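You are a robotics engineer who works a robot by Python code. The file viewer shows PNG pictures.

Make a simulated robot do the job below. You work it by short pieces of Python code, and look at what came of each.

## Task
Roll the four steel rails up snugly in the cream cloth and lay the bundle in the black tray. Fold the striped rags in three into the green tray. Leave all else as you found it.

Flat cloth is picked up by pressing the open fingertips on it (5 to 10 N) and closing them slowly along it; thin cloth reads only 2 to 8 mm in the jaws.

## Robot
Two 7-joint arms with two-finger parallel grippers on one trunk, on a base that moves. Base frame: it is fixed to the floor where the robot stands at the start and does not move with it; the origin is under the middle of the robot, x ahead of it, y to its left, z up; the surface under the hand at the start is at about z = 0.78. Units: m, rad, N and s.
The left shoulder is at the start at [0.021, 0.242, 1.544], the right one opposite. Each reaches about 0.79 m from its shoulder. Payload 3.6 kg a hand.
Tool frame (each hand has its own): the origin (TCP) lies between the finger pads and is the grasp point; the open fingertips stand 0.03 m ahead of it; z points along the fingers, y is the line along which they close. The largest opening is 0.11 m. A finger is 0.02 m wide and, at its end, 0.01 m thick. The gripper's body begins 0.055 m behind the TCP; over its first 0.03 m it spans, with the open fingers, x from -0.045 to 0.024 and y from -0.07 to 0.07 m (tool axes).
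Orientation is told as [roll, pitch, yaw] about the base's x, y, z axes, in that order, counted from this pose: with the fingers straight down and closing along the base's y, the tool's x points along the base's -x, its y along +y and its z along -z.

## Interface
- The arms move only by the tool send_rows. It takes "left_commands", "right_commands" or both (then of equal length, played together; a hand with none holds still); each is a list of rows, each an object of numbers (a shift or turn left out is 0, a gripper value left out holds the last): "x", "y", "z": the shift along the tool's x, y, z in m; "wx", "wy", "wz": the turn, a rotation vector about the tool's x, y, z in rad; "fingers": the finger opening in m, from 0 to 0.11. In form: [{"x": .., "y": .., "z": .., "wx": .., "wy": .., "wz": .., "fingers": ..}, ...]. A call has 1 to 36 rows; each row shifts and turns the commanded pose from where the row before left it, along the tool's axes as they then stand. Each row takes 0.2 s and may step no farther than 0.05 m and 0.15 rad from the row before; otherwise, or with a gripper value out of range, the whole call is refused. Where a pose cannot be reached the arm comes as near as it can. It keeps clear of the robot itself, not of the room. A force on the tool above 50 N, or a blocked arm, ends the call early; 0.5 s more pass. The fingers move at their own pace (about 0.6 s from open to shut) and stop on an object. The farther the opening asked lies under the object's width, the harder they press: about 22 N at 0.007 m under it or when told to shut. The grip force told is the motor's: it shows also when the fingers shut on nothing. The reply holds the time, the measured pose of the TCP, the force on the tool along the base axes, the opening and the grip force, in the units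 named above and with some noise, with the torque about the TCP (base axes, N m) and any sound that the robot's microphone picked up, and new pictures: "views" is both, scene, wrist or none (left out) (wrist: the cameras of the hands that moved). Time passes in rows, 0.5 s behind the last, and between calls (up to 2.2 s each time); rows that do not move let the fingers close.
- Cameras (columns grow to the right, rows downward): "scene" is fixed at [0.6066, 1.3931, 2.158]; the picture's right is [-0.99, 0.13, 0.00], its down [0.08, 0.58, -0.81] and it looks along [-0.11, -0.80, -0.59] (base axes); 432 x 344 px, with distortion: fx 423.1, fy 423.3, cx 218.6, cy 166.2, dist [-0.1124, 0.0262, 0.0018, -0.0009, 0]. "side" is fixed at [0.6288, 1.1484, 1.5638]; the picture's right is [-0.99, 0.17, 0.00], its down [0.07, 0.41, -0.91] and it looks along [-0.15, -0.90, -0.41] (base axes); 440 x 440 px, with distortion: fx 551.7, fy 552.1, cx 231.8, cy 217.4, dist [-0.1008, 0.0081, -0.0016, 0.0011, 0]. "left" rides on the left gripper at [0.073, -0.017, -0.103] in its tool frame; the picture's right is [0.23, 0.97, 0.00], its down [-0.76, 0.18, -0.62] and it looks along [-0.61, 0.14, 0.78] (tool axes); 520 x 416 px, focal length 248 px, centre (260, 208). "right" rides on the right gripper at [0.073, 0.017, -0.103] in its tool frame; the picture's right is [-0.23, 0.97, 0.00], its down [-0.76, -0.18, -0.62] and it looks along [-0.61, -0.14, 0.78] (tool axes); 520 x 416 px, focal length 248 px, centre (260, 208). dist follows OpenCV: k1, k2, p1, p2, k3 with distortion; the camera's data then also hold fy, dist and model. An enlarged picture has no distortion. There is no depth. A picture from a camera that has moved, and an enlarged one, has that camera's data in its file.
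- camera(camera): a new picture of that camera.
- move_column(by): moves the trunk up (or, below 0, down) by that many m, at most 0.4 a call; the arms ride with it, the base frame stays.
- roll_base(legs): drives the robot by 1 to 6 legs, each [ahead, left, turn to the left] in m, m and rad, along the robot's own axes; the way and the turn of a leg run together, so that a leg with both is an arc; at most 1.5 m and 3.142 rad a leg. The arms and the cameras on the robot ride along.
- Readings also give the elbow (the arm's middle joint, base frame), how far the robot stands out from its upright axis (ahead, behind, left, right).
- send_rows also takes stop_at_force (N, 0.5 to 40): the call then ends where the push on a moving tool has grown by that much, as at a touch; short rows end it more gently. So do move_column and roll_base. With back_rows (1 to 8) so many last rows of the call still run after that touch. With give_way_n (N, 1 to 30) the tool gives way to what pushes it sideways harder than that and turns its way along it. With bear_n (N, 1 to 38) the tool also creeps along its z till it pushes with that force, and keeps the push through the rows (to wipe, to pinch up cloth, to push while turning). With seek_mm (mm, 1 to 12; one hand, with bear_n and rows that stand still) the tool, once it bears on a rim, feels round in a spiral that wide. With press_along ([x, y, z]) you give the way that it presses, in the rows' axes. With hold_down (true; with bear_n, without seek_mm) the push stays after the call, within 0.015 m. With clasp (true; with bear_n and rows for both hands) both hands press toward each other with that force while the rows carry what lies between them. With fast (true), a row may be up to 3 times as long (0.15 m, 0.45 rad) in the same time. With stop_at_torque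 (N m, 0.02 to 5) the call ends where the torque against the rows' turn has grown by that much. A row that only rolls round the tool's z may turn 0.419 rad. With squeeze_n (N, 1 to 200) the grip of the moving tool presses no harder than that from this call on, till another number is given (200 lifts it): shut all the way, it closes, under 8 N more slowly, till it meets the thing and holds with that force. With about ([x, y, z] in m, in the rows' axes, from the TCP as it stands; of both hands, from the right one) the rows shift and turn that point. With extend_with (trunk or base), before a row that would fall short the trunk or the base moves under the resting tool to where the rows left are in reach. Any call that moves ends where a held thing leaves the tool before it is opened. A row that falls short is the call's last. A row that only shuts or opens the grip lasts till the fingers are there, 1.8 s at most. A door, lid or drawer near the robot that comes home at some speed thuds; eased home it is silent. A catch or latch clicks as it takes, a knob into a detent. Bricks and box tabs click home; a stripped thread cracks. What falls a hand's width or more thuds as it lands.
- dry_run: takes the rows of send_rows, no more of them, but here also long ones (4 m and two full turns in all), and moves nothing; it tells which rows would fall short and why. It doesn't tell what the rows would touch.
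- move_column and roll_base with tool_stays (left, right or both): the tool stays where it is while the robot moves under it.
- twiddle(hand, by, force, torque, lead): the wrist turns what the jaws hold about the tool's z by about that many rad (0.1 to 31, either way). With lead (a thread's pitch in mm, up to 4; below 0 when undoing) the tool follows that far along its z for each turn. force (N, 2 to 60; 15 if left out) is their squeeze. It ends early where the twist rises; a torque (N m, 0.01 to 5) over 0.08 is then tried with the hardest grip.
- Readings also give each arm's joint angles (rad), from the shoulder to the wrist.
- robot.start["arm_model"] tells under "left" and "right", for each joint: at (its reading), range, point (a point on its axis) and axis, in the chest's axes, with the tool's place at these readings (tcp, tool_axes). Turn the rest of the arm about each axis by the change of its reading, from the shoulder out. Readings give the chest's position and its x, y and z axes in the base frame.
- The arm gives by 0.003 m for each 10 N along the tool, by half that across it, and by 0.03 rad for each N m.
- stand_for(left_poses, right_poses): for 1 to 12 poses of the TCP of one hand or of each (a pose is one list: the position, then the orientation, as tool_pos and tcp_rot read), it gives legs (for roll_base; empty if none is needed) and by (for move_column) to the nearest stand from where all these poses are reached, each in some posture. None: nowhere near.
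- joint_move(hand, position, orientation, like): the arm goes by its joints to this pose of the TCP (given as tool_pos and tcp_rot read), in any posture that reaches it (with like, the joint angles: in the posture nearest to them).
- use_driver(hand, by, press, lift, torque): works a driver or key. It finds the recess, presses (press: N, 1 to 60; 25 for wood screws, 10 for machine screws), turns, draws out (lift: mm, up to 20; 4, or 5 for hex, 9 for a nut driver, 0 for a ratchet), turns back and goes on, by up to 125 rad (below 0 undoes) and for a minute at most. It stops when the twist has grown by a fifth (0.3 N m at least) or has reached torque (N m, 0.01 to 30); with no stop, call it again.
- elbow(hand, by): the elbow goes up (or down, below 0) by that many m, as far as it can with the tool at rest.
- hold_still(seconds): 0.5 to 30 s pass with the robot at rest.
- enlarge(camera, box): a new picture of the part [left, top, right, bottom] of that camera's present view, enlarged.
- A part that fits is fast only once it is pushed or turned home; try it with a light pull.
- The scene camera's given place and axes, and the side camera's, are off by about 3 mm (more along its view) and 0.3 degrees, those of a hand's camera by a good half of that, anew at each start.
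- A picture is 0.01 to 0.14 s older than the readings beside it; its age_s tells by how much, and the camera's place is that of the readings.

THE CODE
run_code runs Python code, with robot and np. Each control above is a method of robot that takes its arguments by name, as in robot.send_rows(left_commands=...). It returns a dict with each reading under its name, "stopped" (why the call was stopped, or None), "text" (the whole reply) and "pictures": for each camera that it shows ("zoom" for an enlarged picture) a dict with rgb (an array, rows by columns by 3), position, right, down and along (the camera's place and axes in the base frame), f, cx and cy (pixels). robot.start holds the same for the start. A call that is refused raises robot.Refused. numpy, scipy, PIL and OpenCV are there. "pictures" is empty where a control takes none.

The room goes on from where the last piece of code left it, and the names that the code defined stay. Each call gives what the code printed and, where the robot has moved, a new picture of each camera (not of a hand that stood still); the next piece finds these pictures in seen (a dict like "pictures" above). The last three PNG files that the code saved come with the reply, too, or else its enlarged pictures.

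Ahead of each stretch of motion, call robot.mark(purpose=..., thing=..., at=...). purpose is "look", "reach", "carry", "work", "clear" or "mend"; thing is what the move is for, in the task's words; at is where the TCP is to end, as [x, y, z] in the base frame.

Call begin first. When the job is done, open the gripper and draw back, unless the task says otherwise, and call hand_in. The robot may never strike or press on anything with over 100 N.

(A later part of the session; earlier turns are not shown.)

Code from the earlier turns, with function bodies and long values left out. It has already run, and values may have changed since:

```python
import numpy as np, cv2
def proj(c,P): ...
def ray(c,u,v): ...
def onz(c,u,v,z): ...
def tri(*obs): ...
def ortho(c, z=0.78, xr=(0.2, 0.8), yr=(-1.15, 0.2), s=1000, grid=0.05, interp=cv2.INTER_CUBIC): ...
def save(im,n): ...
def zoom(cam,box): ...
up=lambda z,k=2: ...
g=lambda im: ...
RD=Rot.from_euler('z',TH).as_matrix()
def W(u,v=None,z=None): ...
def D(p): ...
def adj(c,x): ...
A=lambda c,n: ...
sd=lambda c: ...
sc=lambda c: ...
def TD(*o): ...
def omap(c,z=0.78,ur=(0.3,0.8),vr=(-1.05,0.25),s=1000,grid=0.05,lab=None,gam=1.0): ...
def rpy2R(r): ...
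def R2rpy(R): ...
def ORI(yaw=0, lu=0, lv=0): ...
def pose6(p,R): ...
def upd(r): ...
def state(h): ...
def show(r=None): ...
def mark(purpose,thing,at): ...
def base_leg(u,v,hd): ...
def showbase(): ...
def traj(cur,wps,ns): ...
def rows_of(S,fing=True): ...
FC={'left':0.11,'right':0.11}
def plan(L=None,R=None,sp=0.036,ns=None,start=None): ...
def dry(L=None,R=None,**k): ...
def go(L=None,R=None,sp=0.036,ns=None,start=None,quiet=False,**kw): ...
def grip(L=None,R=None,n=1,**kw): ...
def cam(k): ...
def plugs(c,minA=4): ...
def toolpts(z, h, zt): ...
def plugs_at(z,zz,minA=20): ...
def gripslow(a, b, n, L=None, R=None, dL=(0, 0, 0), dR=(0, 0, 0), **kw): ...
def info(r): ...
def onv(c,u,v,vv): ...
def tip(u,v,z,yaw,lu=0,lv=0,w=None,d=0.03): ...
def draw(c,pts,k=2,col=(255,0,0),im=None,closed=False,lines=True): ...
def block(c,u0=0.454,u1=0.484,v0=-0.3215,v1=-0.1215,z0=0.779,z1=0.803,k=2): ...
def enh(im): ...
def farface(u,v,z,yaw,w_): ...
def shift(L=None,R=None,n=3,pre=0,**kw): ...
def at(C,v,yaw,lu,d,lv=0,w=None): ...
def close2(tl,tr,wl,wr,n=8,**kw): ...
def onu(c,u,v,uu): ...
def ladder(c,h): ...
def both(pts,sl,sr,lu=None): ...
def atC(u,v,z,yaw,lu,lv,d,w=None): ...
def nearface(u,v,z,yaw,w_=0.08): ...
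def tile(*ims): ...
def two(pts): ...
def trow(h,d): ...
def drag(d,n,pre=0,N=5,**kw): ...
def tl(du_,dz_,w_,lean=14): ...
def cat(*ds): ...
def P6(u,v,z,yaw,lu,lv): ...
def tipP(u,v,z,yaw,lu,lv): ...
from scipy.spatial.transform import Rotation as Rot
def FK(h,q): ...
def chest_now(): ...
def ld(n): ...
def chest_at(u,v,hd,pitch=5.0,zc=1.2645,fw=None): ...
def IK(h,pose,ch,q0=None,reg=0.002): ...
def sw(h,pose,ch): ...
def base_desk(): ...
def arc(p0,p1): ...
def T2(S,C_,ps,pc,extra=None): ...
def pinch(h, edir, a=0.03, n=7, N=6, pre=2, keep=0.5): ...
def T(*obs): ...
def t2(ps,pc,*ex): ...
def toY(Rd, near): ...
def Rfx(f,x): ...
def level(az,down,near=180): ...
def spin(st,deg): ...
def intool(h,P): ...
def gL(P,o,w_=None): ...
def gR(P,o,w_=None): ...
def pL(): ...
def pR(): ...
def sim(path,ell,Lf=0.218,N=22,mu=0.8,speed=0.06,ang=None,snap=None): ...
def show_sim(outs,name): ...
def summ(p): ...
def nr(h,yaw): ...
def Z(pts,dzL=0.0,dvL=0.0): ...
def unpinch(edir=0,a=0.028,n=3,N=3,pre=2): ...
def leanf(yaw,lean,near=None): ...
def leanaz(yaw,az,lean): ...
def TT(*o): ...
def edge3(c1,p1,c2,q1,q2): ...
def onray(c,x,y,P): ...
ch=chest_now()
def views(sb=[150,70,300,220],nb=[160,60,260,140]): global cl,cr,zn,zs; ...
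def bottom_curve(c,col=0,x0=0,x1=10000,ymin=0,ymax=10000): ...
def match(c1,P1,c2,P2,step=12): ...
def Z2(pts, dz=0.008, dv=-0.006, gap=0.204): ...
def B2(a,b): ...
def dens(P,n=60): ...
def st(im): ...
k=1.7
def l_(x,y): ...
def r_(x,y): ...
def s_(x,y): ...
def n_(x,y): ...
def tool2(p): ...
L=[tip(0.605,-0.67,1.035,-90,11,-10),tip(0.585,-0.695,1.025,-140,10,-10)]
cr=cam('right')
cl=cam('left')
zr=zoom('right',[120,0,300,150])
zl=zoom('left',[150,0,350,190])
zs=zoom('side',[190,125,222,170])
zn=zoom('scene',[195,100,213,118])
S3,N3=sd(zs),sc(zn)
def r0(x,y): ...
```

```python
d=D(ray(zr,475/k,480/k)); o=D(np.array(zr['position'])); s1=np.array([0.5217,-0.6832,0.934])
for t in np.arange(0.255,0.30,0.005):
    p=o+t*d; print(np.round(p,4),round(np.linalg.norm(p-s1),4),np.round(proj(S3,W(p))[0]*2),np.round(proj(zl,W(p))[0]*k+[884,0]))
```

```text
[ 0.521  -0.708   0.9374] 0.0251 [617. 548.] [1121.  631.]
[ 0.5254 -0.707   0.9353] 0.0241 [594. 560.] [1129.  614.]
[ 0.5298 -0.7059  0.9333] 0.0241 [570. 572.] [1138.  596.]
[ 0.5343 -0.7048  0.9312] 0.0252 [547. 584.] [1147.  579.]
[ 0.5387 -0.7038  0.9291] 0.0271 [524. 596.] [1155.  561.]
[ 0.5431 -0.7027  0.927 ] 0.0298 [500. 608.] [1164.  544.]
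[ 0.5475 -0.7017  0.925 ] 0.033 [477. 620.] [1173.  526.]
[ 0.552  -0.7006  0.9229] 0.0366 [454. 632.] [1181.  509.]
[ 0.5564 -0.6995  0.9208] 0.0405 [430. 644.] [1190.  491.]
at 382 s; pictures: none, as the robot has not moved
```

```python
sL=state('left'); oS=spin(sL,-65); print(oS)
oM=spin(sL,-32)
L=[tip(0.570,-0.712,1.028,*oM),tip(0.5574,-0.7295,1.030,*oS)]
az=np.radians(42); zt=np.array([np.cos(az),np.sin(az),-0.05]); xt=np.array([0.33,-0.35,0.88])
oR=toY(Rfx(zt,xt),180); print(oR); Rr_=RD.T@ORI(*oR)
A0=np.array([0.525,-0.685,0.938]); G=A0+0.022*Rr_[:,2]+0.012*Rr_[:,0]
oRm=toY(Rfx((np.cos(0.36),np.sin(0.36),-0.12),(0.15,-0.2,0.95)),180)
R=[tip(0.450,-0.745,0.948,*oRm,0.032),tip(*(G-0.06*Rr_[:,2]),*oR,0.032)]
dry(L=L,R=R)
dry(R=R+[tip(*G,*oR)])
q=None
for w in R+[tip(*G,*oR)]:
    q,e,P=IK('right',w,ch,q); print(round(e,4),np.round(q,2),np.round(P[3],2),np.round(P[5],2))
```

```text
(-206.45527258956474, -5.34709437506826, -13.351553684231854)
(153.90324082108495, 86.15084733485264, 41.935666478844155)
11 rows: every row is in reach
10 rows: every row is in reach
0.0 [ 0.99  0.54 -1.48  1.79 -0.39  0.08 -1.64] [-0.03 -0.88  1.03] [ 0.25 -0.82  0.97]
0.0 [ 1.13  0.26 -1.56  1.3  -0.41  0.73 -1.64] [ 0.06 -0.87  1.05] [ 0.34 -0.86  0.96]
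0.0 [ 1.12  0.09 -1.56  1.18 -0.41  0.68 -1.62] [ 0.11 -0.84  1.04] [ 0.38 -0.82  0.96]
at 382 s; pictures: scene, side
```

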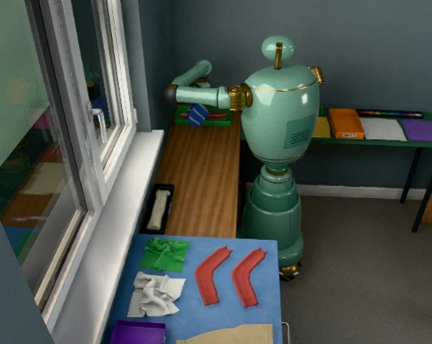

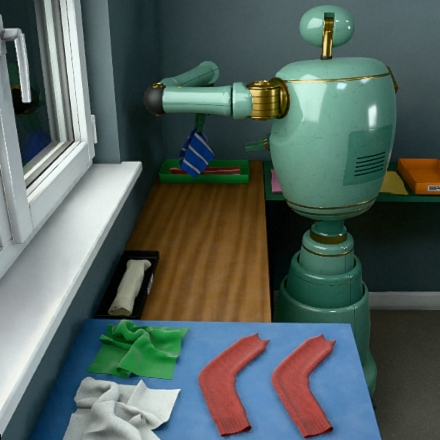

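```python
mark('reach','blue striped rag',tip(*G,*oR))
r=go(L=L,R=R)
zs=zoom('side',[180,120,245,190]); zn=zoom('scene',[185,92,230,130]); cr=cam('right'); cl=cam('left'); zr=zoom('right',[170,20,350,170])
S3,N3=sd(zs),sc(zn)
save(tile(g(up(zs,2)),g(up(zn,2))),'b.png'); save(tile(st(up(zr,1.7)),g(up(cl,1.7))),'a.png')
```

```text
["left joints allow a turn about the tool's z of: [2.443, -4.189]", "right joints allow a turn about the tool's z of: [5.585, -1.745]"]
left p [ 0.5607 -0.7217  1.0586] o [-206.4   -5.1  -13.2] w 0.0026 gf 20.0 F [ 0.3  0.2 -0.2] elb [ 0.66 -0.41  1.17] q [ 1.46  0.87 -1.18  1.92  2.11 -1.92 -0.98]
right p [ 0.4786 -0.734   0.9523] o [154.1  86.1  42. ] w 0.0319 gf 0.0 F [-0.2 -1.2  0.8] elb [ 0.06 -0.86  1.04] q [ 1.07  0.26 -1.46  1.31 -0.58  0.75 -1.54]
at 385 s; pictures: scene, right, left, side, b.png, a.png
```

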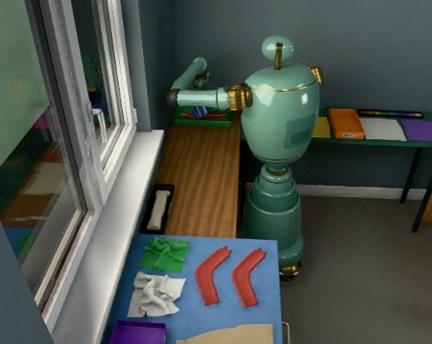

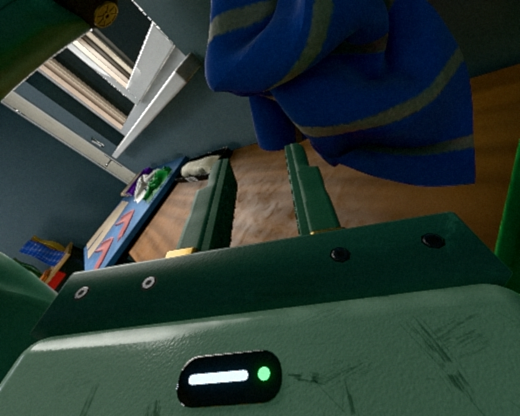

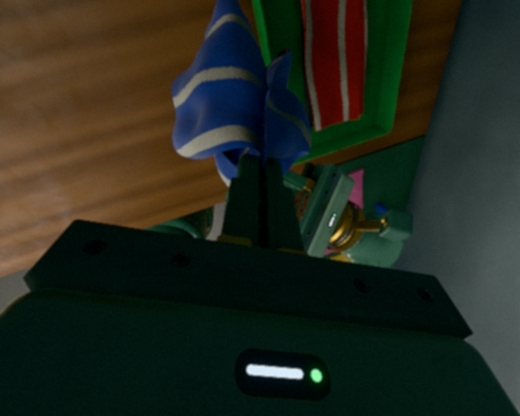

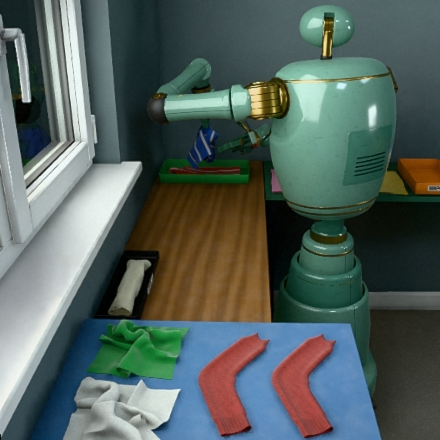

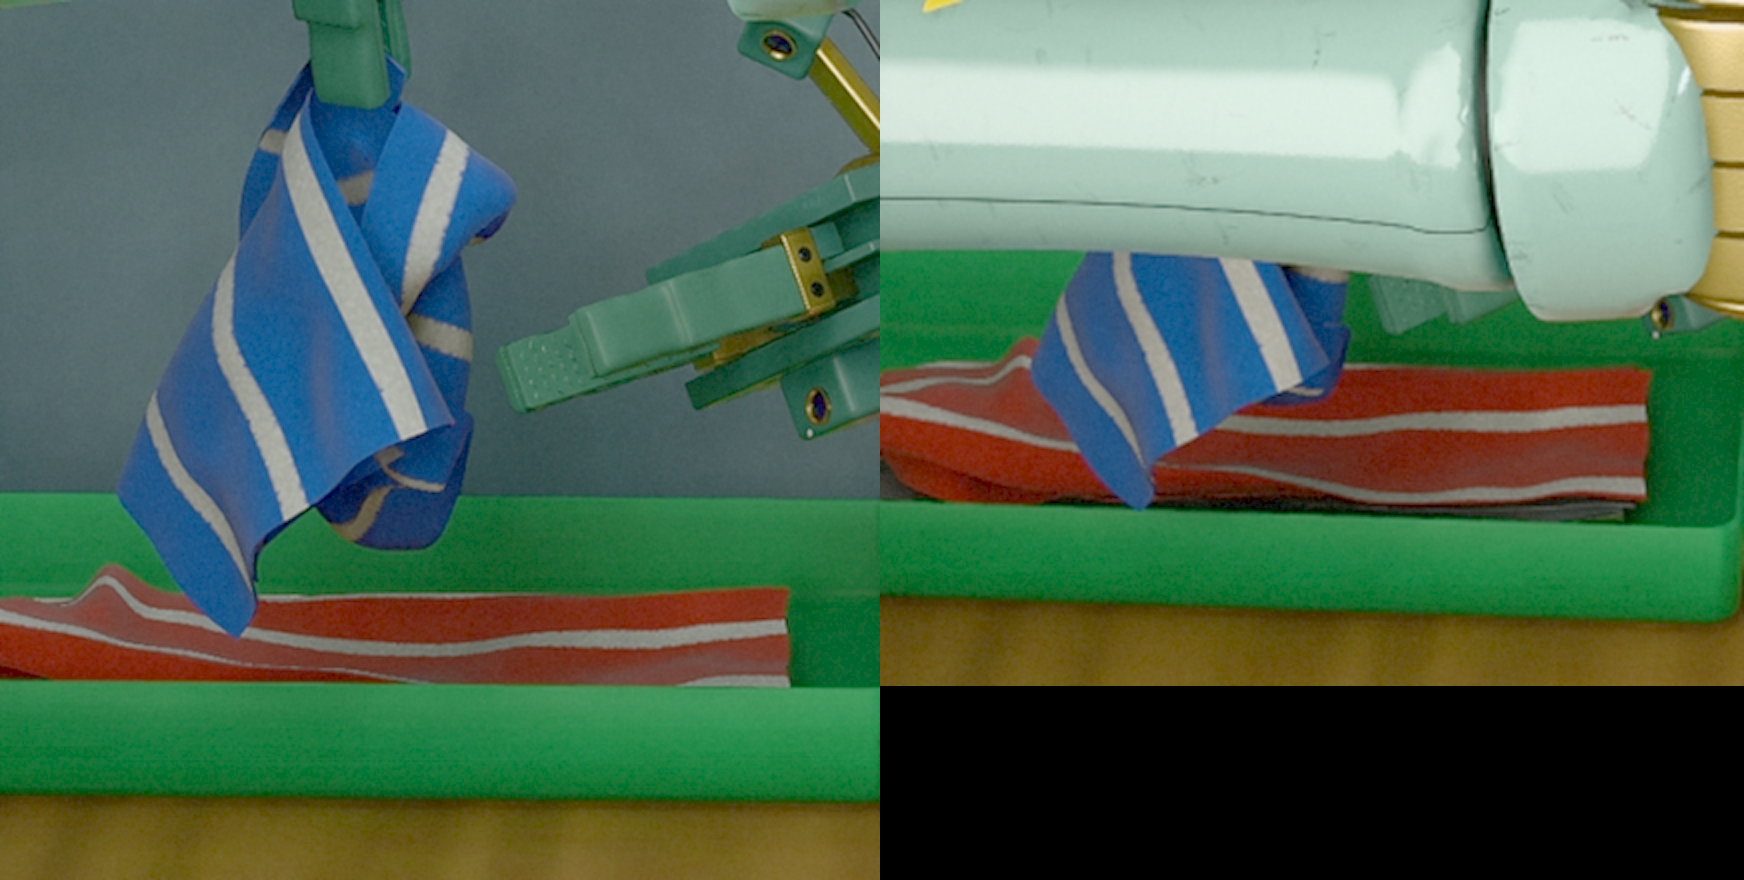

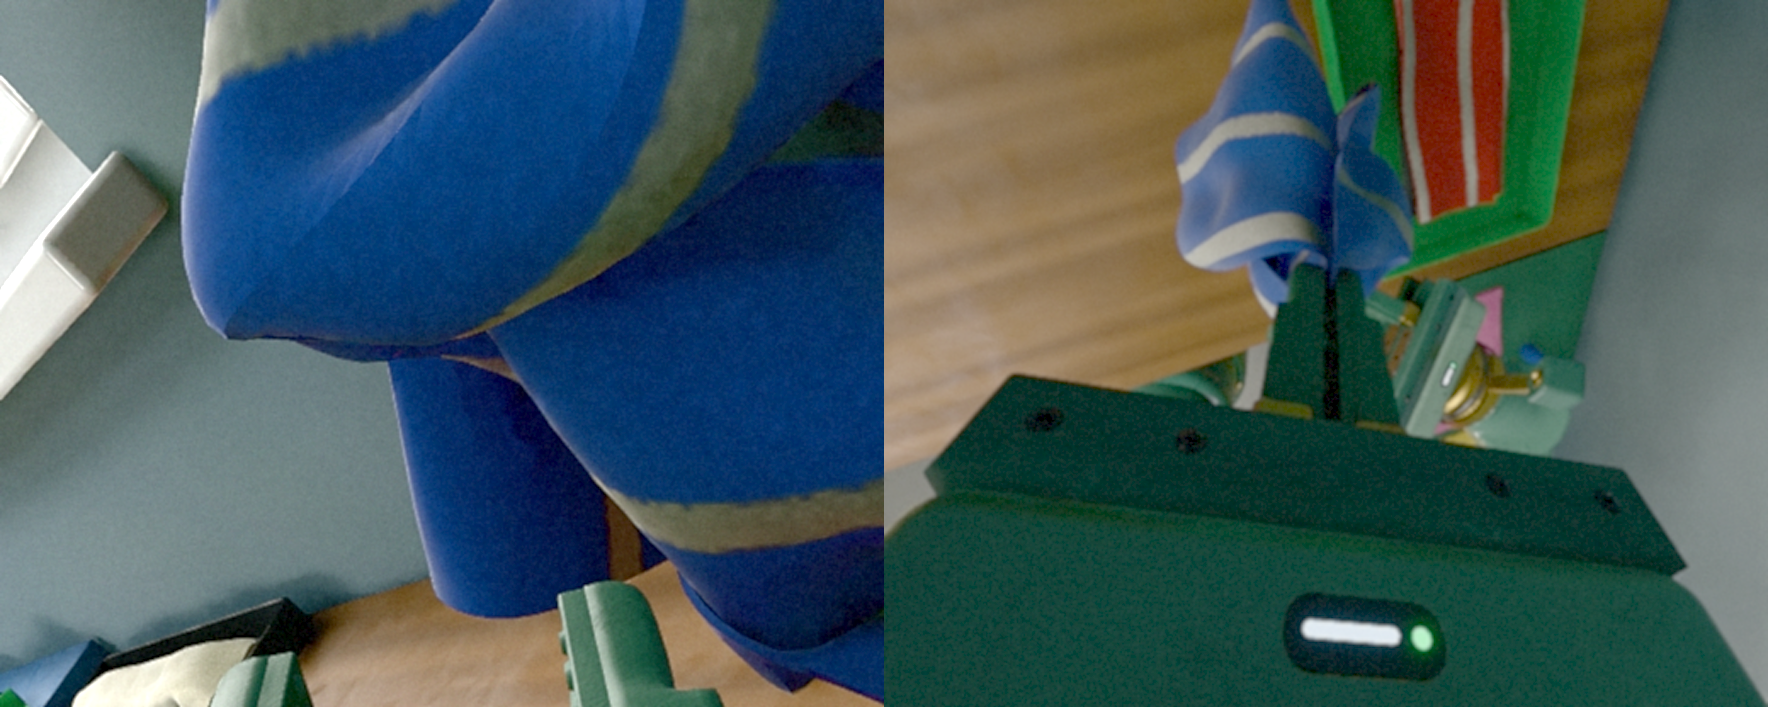

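```python
for nm,b,c in [('A',(455,425),(1328,360)),('st1 out',(427,432),(1301,385)),('st1 in',(400,442),(1280,395)),('st2 a',(309,508),(1196,437)),('bottom',(238,638),(1143,510))]:
    P=TT(s_(*b),n_(*c)) if False else TT((S3,b[0]/2,b[1]/2),(N3,(c[0]-880)/2,c[1]/2))
    print(nm,P,intool('right',P[0]),np.round(proj(zr,W(P[0]))[0]*k),np.round(proj(cl,W(P[0]))[0]*k+[884,0]))
# predicted from the earlier triangulation, spun with the hand
for nm,p in [('A',(0.531,-0.7056,0.933)),('st1in',(0.5217,-0.6832,0.934)),('st2a',(0.5434,-0.6616,0.9103))]:
    d=Rot.from_euler('z',-65,degrees=True).apply(np.array(p)-[0.585,-0.695,1.025]); P=np.array([0.5574,-0.7295,1.030])+d
    print(nm,np.round(P,4),intool('right',P),'side',np.round(proj(S3,W(P))[0]*2),'scene',np.round(proj(N3,W(P))[0]*2+[880,0]),'zr',np.round(proj(zr,W(P))[0]*k))
sR=state('right'); Rr_=RD.T@ORI(*sR[3:6])
for nm,p in [('far tip +x',(0.009,0.016,0.03)),('far tip -x',(-0.009,0.016,0.03)),('near tip +x',(0.009,-0.016,0.03))]:
    P=sR[:3]+Rr_@np.array(p); print(nm,np.round(P,4),'side',np.round(proj(S3,W(P))[0]*2),'scene',np.round(proj(N3,W(P))[0]*2+[880,0]),'zr',np.round(proj(zr,W(P))[0]*k))
print('bulge',TT((S3,515/2,200/2),(cr,212,88)), TT((S3,468/2,420/2),(cr,475,182)))
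```

```text
A (array([ 0.5269, -0.698 ,  0.9377]), array([1.2, 1.2])) [-0.0075  0.0105  0.0606] [513. 620.] [1244.  261.]
st1 out (array([ 0.5329, -0.6672,  0.9453]), array([1.2, 1.2])) [-0.0087 -0.0103  0.0853] [388. 588.] [1186.  276.]
st1 in (array([ 0.54  , -0.6639,  0.9432]), array([0.6, 0.6])) [-0.0091 -0.0075  0.0929] [406. 569.] [1175.  265.]
st2 a (array([ 0.5689, -0.6785,  0.9181]), array([1.1, 1.1])) [-0.0163  0.0307  0.1058] [618. 531.] [1177.  187.]
bottom (array([ 0.5954, -0.7321,  0.8586]), array([0.3, 0.3])) [-0.0418  0.11    0.0926] [1087.  596.] [1246.   82.]
A [ 0.525 -0.685  0.938] [-0.0121  0.0006  0.0679] side [455. 438.] scene [1334.  379.] zr [456. 639.]
st1in [ 0.5413 -0.6671  0.939 ] [-0.0113 -0.0025  0.0919] side [394. 453.] scene [1279.  402.] zr [436. 576.]
st2a [ 0.5701 -0.6777  0.9153] [-0.0186  0.0322  0.1074] side [301. 518.] scene [1196.  446.] zr [627. 538.]
far tip +x [ 0.5131 -0.7275  0.9511] side [503. 352.] scene [1381.  283.] zr [544. 600.]
far tip -x [ 0.5068 -0.7217  0.9353] side [524. 409.] scene [1399.  334.] zr [568. 725.]
near tip +x [ 0.4948 -0.7061  0.9663] side [560. 324.] scene [1431.  275.] zr [294. 654.]
bulge (array([ 0.5088, -0.724 ,  0.9988]), array([0.3, 0.3])) (array([ 0.5262, -0.8042,  0.9028]), array([4., 4.]))
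at 385 s; pictures: none, as the robot has not moved
```

```python
PA=TT((zr,(437-14)/k,595/k),(S3,455/2,425/2),(N3,(1328-880)/2,360/2)); print(PA,intool('right',PA[0]))
A1=PA[0]
az=np.radians(31); zt=np.array([np.cos(az),np.sin(az),-0.05]); xt=np.array([0.27,-0.40,0.87])
oR=toY(Rfx(zt,xt),180); Rr_=RD.T@ORI(*oR); print(oR)
that=np.array([0.016,0.019,0.001]); that/=np.linalg.norm(that)
G=A1+0.022*Rr_[:,2]+0.012*Rr_[:,0]+(0.011*that@Rr_[:,1])*Rr_[:,1]; print(G)
R=[tip(*(G-0.032*Rr_[:,2]),*oR,0.028),tip(*G,*oR,0.028)]
dry(R=R)
mark('reach','blue striped rag',R[-1])
r=go(R=R,ns=[3,3])
zs=zoom('side',[180,120,245,190]); zn=zoom('scene',[185,92,230,130]); cr=cam('right'); zr=zoom('right',[180,90,350,230])
S3,N3=sd(zs),sc(zn)
save(tile(g(up(zs,2)),g(up(zn,2))),'b.png'); save(tile(st(up(zr,1.7)),g(up(cr,1.7))),'a.png')
```

```text
(array([ 0.5263, -0.6832,  0.9448]), array([1.7, 2.9, 1.2])) [-0.0063 -0.0031  0.0697]
(152.74001749869845, 86.66162444298348, 30.957056713744112)
[ 0.547  -0.6739  0.9559]
3 rows: every row is in reach
["right joints allow a turn about the tool's z of: [5.76, -1.92]"]
left p [ 0.5603 -0.7222  1.0589] o [-206.4   -5.1  -13.2] w 0.0026 gf 20.7 F [ 0.4  0.3 -0.6] elb [ 0.66 -0.41  1.17] q [ 1.46  0.87 -1.18  1.92  2.11 -1.92 -0.98]
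right p [ 0.5213 -0.6891  0.9575] o [152.4  86.9  31. ] w 0.029 gf 0.0 F [-0.2 -1.6  1.3] elb [ 0.08 -0.84  1.02] q [ 1.    0.16 -1.44  1.4  -0.55  0.33 -1.38]
at 387 s; pictures: scene, right, side, b.png, a.png
```

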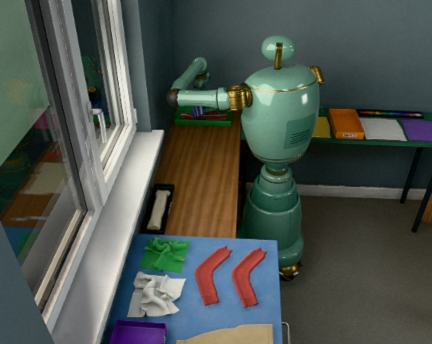

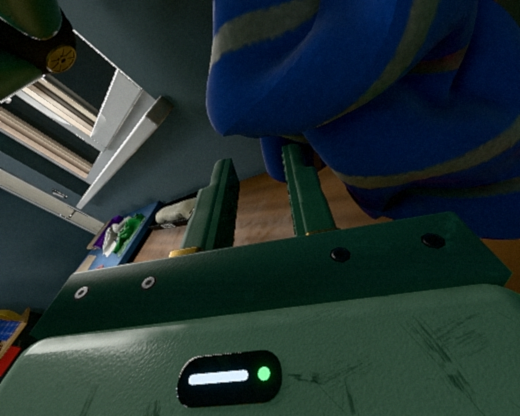

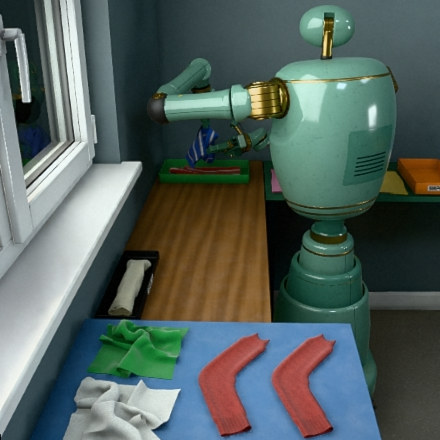

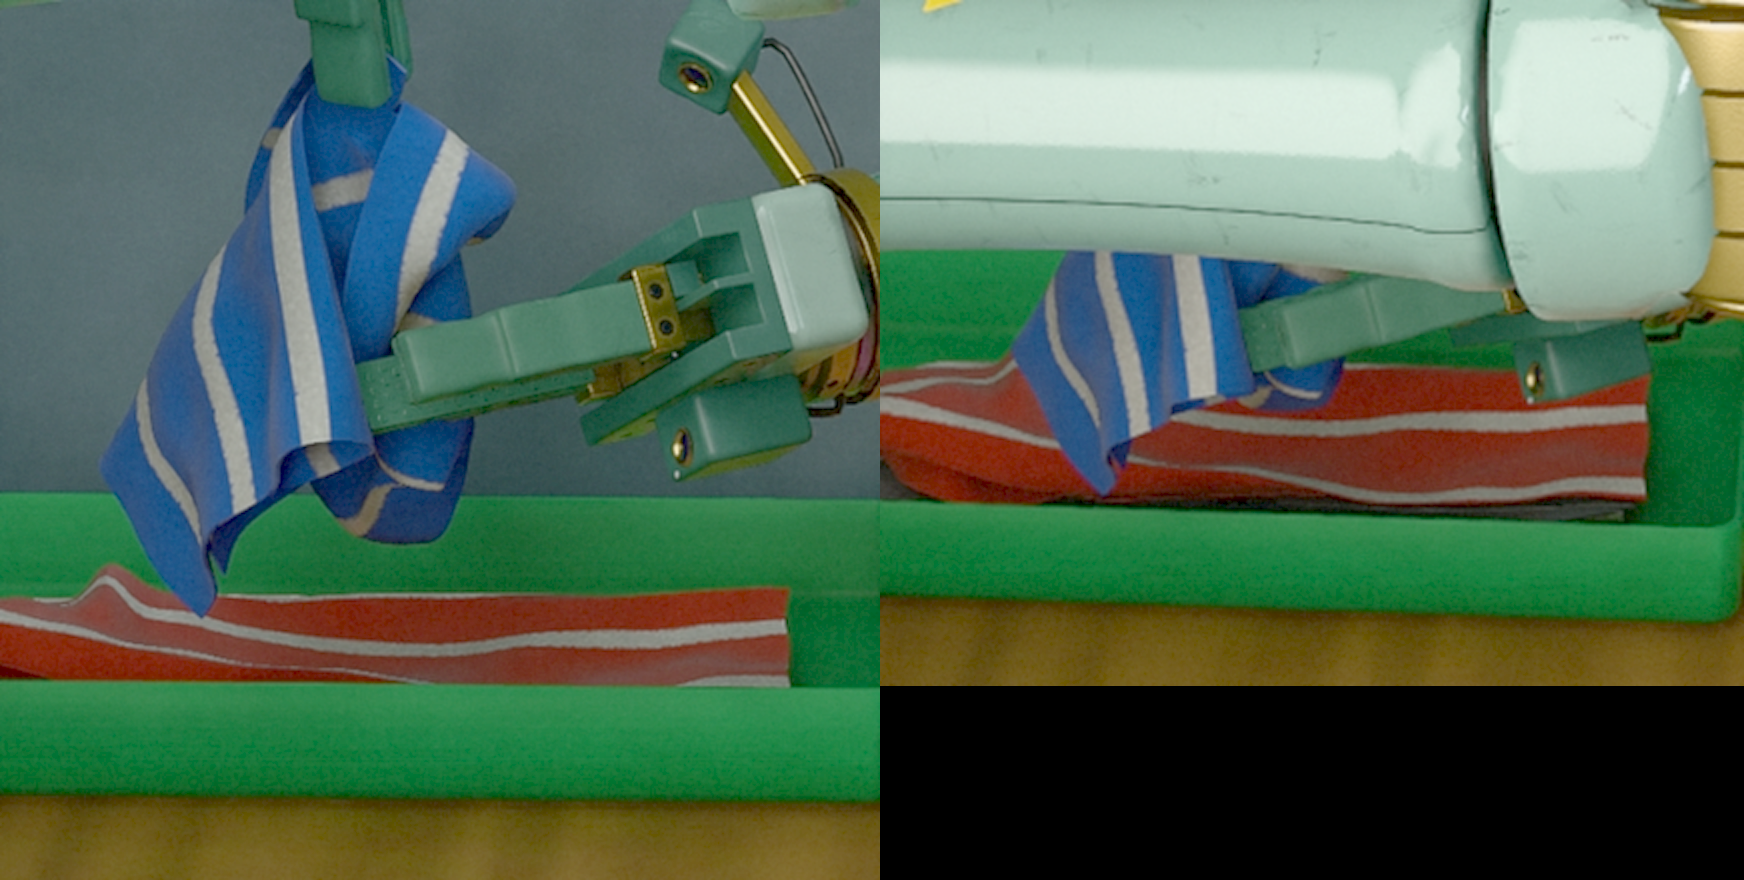

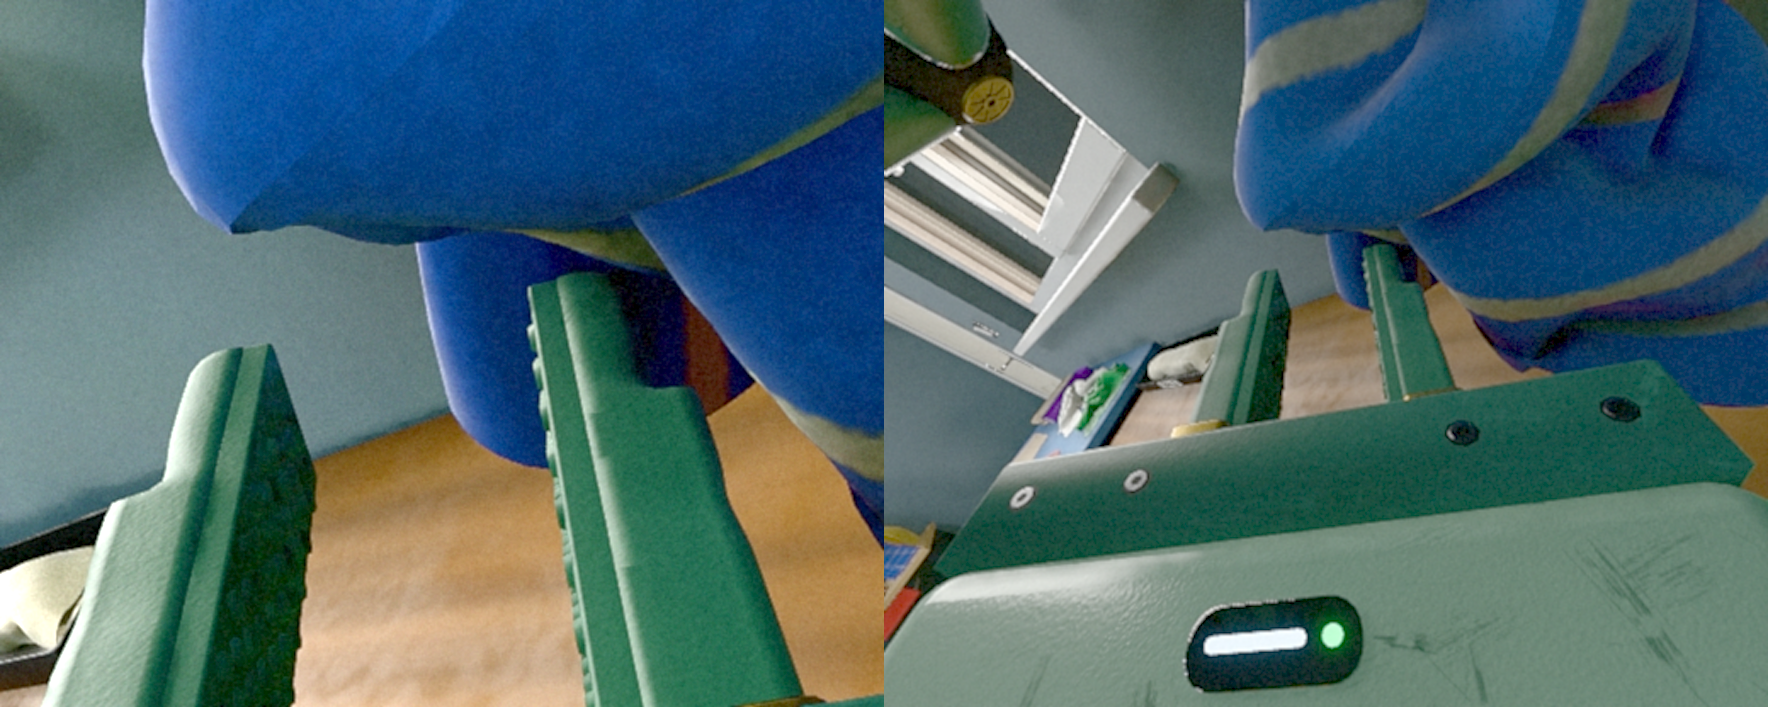

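```python
zs=zoom('side',[196,140,222,166]); zn=zoom('scene',[194,104,212,120])
S4,N4=sd(zs),sc(zn)
save(tile(g(up(zs,2)),g(up(zn,2))),'b.png')
zl=zoom('left',[150,60,330,230]); zr2=zoom('right',[240,120,340,200])
save(tile(st(up(zl,1.7)),g(st(up(zr2,1.7)))),'a.png')
```

```text
at 387 s; pictures: b.png, a.png
```

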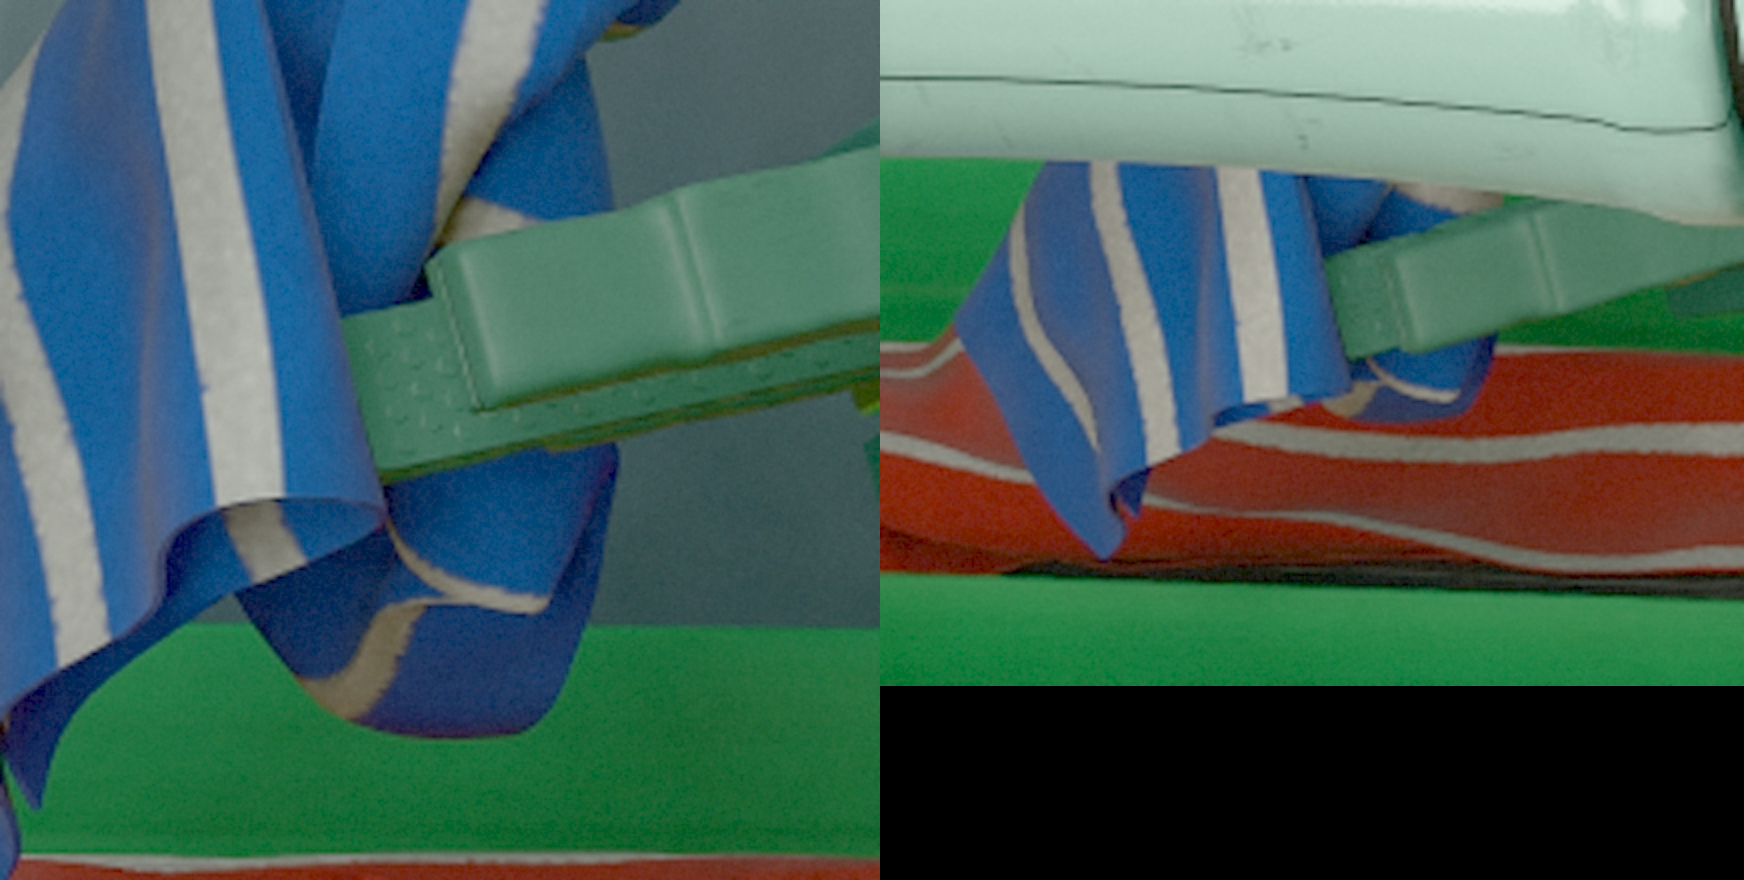

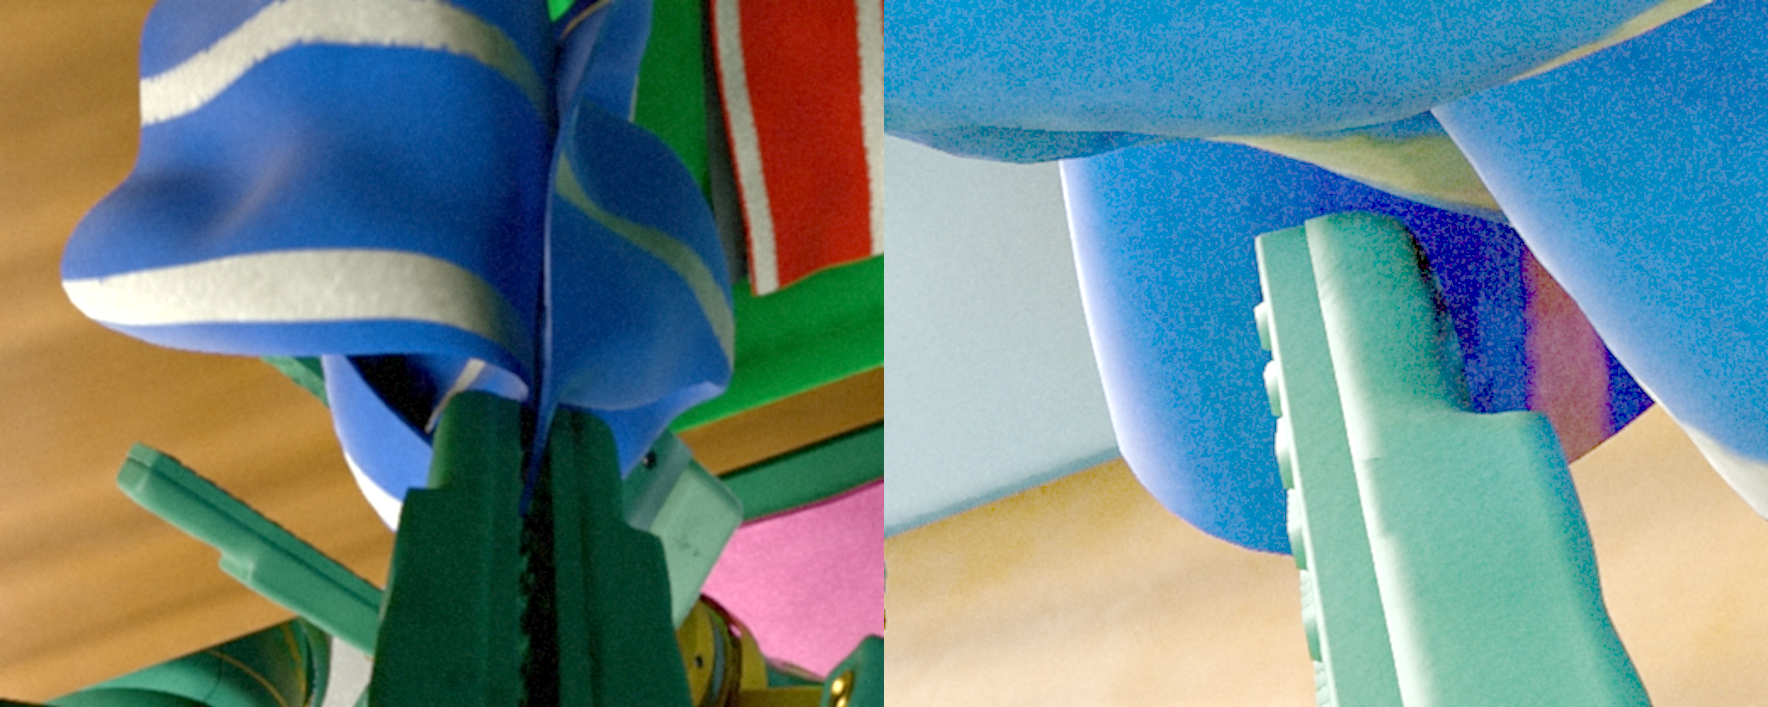

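```python
sL=state('left'); oS=spin(sL,38); oM=spin(sL,12)
L=[tip(0.566,-0.731,1.030,*oM),tip(0.580,-0.733,1.030,*oS)]
oRm=toY(Rfx((np.cos(0.36),np.sin(0.36),-0.08),(0.15,-0.25,0.95)),180); oR=level(3,8)
R=[tip(0.512,-0.693,0.954,*oRm,0.040),tip(0.497,-0.708,0.950,*oR,0.050)]
dry(L=L,R=R)
mark('mend','blue striped rag',R[-1])
r=go(L=L,R=R)
zs=zoom('side',[180,120,245,190]); zn=zoom('scene',[185,92,230,130]); cr=cam('right'); cl=cam('left')
S3,N3=sd(zs),sc(zn)
save(tile(g(up(zs,2)),g(up(zn,2))),'b.png'); save(tile(g(up(cr,1.7)),g(up(cl,1.7))),'a.png')
```

```text
8 rows: every row is in reach
["left joints allow a turn about the tool's z of: [3.142, -3.491]", "right joints allow a turn about the tool's z of: [3.84, -2.793]"]
left p [ 0.5778 -0.7259  1.0593] o [-167.7    4.   -13.8] w 0.0026 gf 20.6 F [ 0.5  0.1 -0.4] elb [ 0.67 -0.41  1.19] q [ 1.57  0.87 -1.31  1.95  2.   -1.91 -0.3 ]
right p [ 0.4672 -0.7099  0.9545] o [180.5  81.7   3.3] w 0.051 gf 0.1 F [-0.1 -1.   1.6] elb [ 0.03 -0.87  1.03] q [ 1.05  0.33 -1.67  1.86 -0.39 -0.65 -1.45]
at 389 s; pictures: scene, right, left, side, b.png, a.png
```

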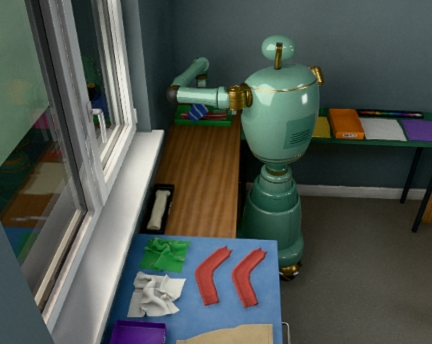

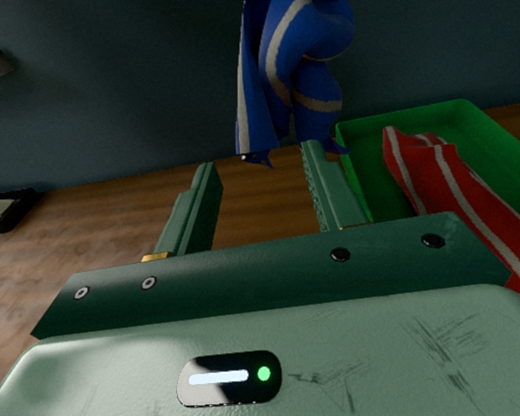

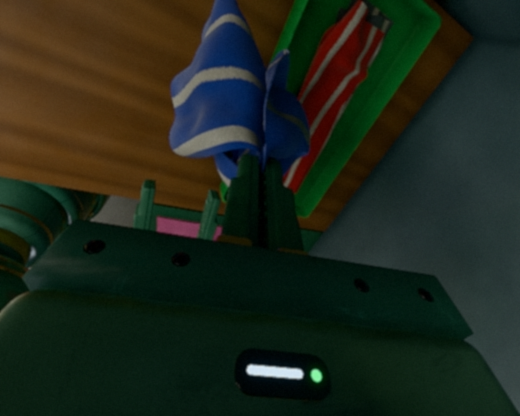

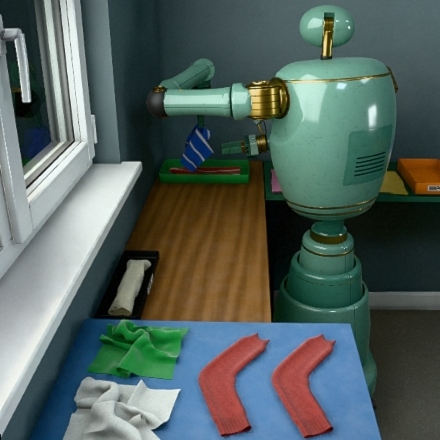

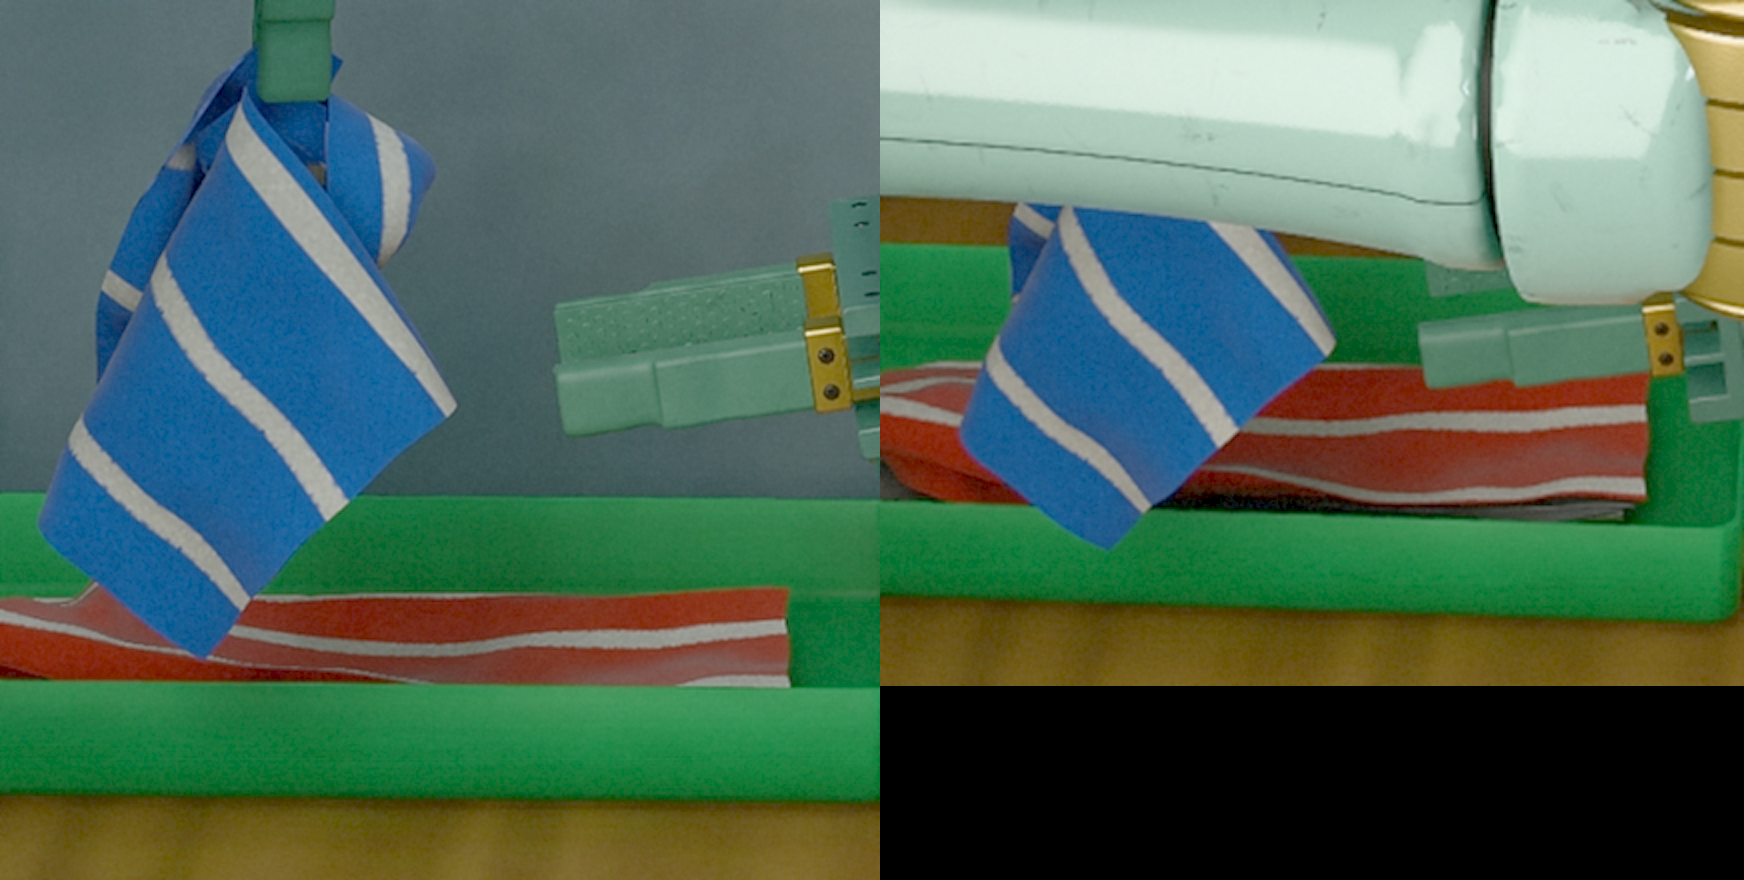

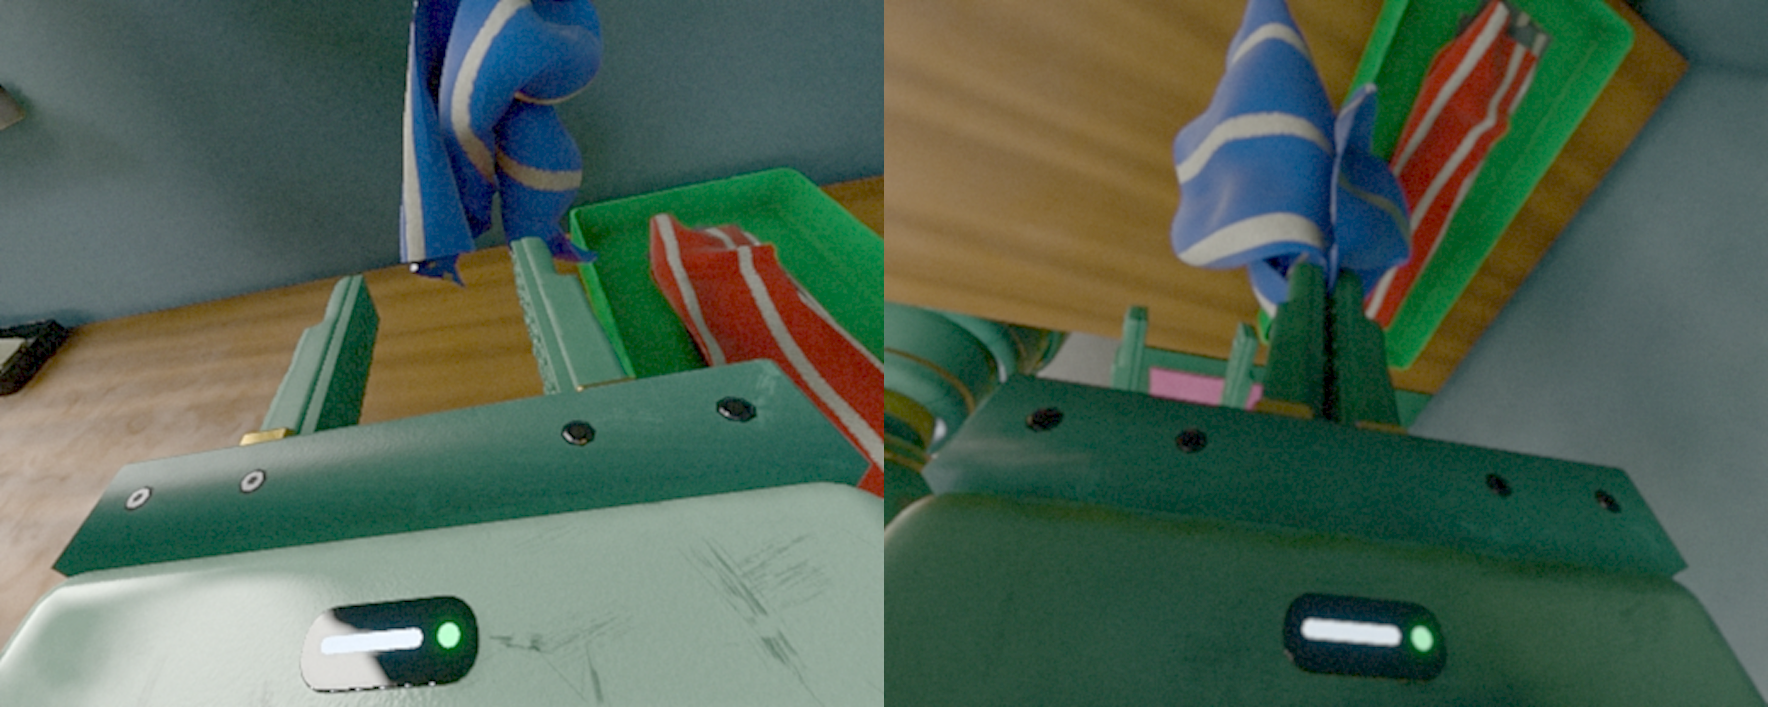

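```python
zr=zoom('right',[215,110,315,190]); save(st(up(zr,1.7)),'a.png')
for nm,b,c in [('st3',(447,412),(1330,352)),('st4',(338,512),(1228,440)),('st5',(245,605),(1147,507)),('B',(207,658),(1108,549))]:
    P=TT((S3,b[0]/2,b[1]/2),(N3,(c[0]-880)/2,c[1]/2))
    print(nm,P,intool('right',P[0]),np.round(proj(zr,W(P[0]))[0]*k))
```

```text
st3 (array([ 0.5275, -0.695 ,  0.9425]), array([0.3, 0.3])) [-0.0031 -0.0114  0.0622] [264. 371.]
st4 (array([ 0.5597, -0.6811,  0.916 ]), array([0.1, 0.1])) [-0.0246 -0.0234  0.0986] [223. 427.]
st5 (array([ 0.5889, -0.6924,  0.883 ]), array([0.2, 0.2])) [-0.0532 -0.0104  0.1315] [409. 487.]
B (array([ 0.6016, -0.6925,  0.8662]), array([0.6, 0.6])) [-0.068  -0.0096  0.1465] [441. 529.]
at 389 s; pictures: a.png
```

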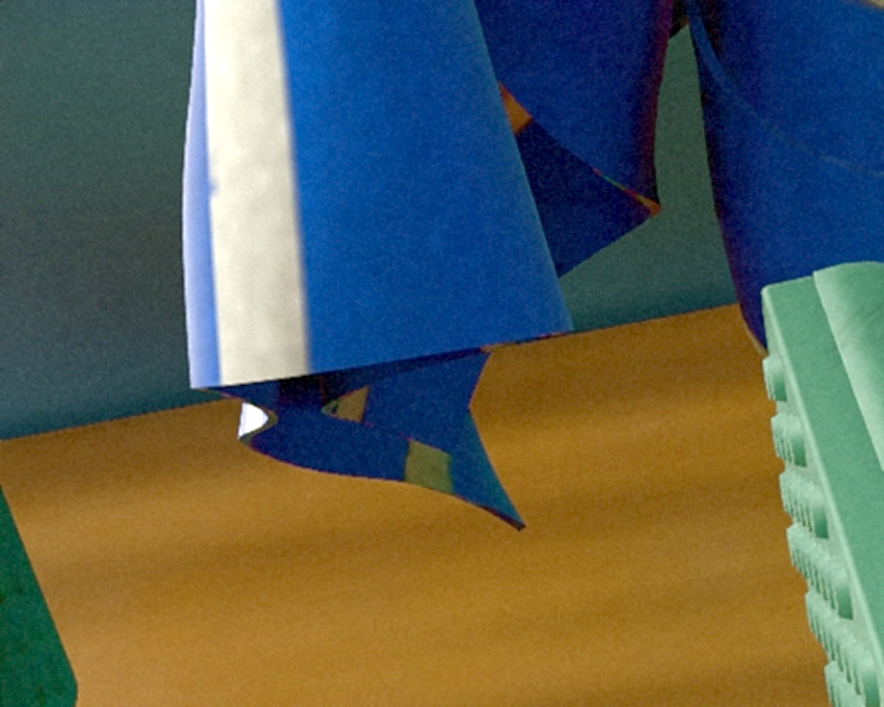

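```python
R=[tip(0.528,-0.698,0.918,*oR,0.050),tip(0.574,-0.695,0.910,*oR,0.050)]
mark('mend','blue striped rag',R[-1])
r=go(R=R,ns=[3,3],quiet=True)
r=upd(robot.send_rows(right_commands=[{'fingers':0.0}])); FC['right']=0.0; show(r)
zs=zoom('side',[180,120,245,190]); zn=zoom('scene',[185,92,230,130]); cr=cam('right'); zl=zoom('left',[200,110,320,210])
save(tile(g(up(zs,2)),g(up(zn,2))),'b.png'); save(tile(g(up(cr,1.7)),st(up(zl,1.7))),'a.png')
```

```text
["right joints allow a turn about the tool's z of: [3.316, -2.793]"]
left p [ 0.5778 -0.7257  1.0592] o [-167.7    4.   -13.8] w 0.0026 gf 20.1 F [ 0.5  0.4 -0.3] elb [ 0.67 -0.41  1.19] q [ 1.57  0.87 -1.31  1.95  2.   -1.91 -0.3 ]
right p [ 0.5448 -0.6967  0.9139] o [180.4  82.2   2.9] w 0.0029 gf 10.6 F [-0.2 -1.   1.5] elb [ 0.1  -0.81  1.  ] q [ 0.97  0.07 -1.61  1.44 -0.61 -0.49 -1.37]
at 396 s; pictures: scene, right, side, b.png, a.png
```

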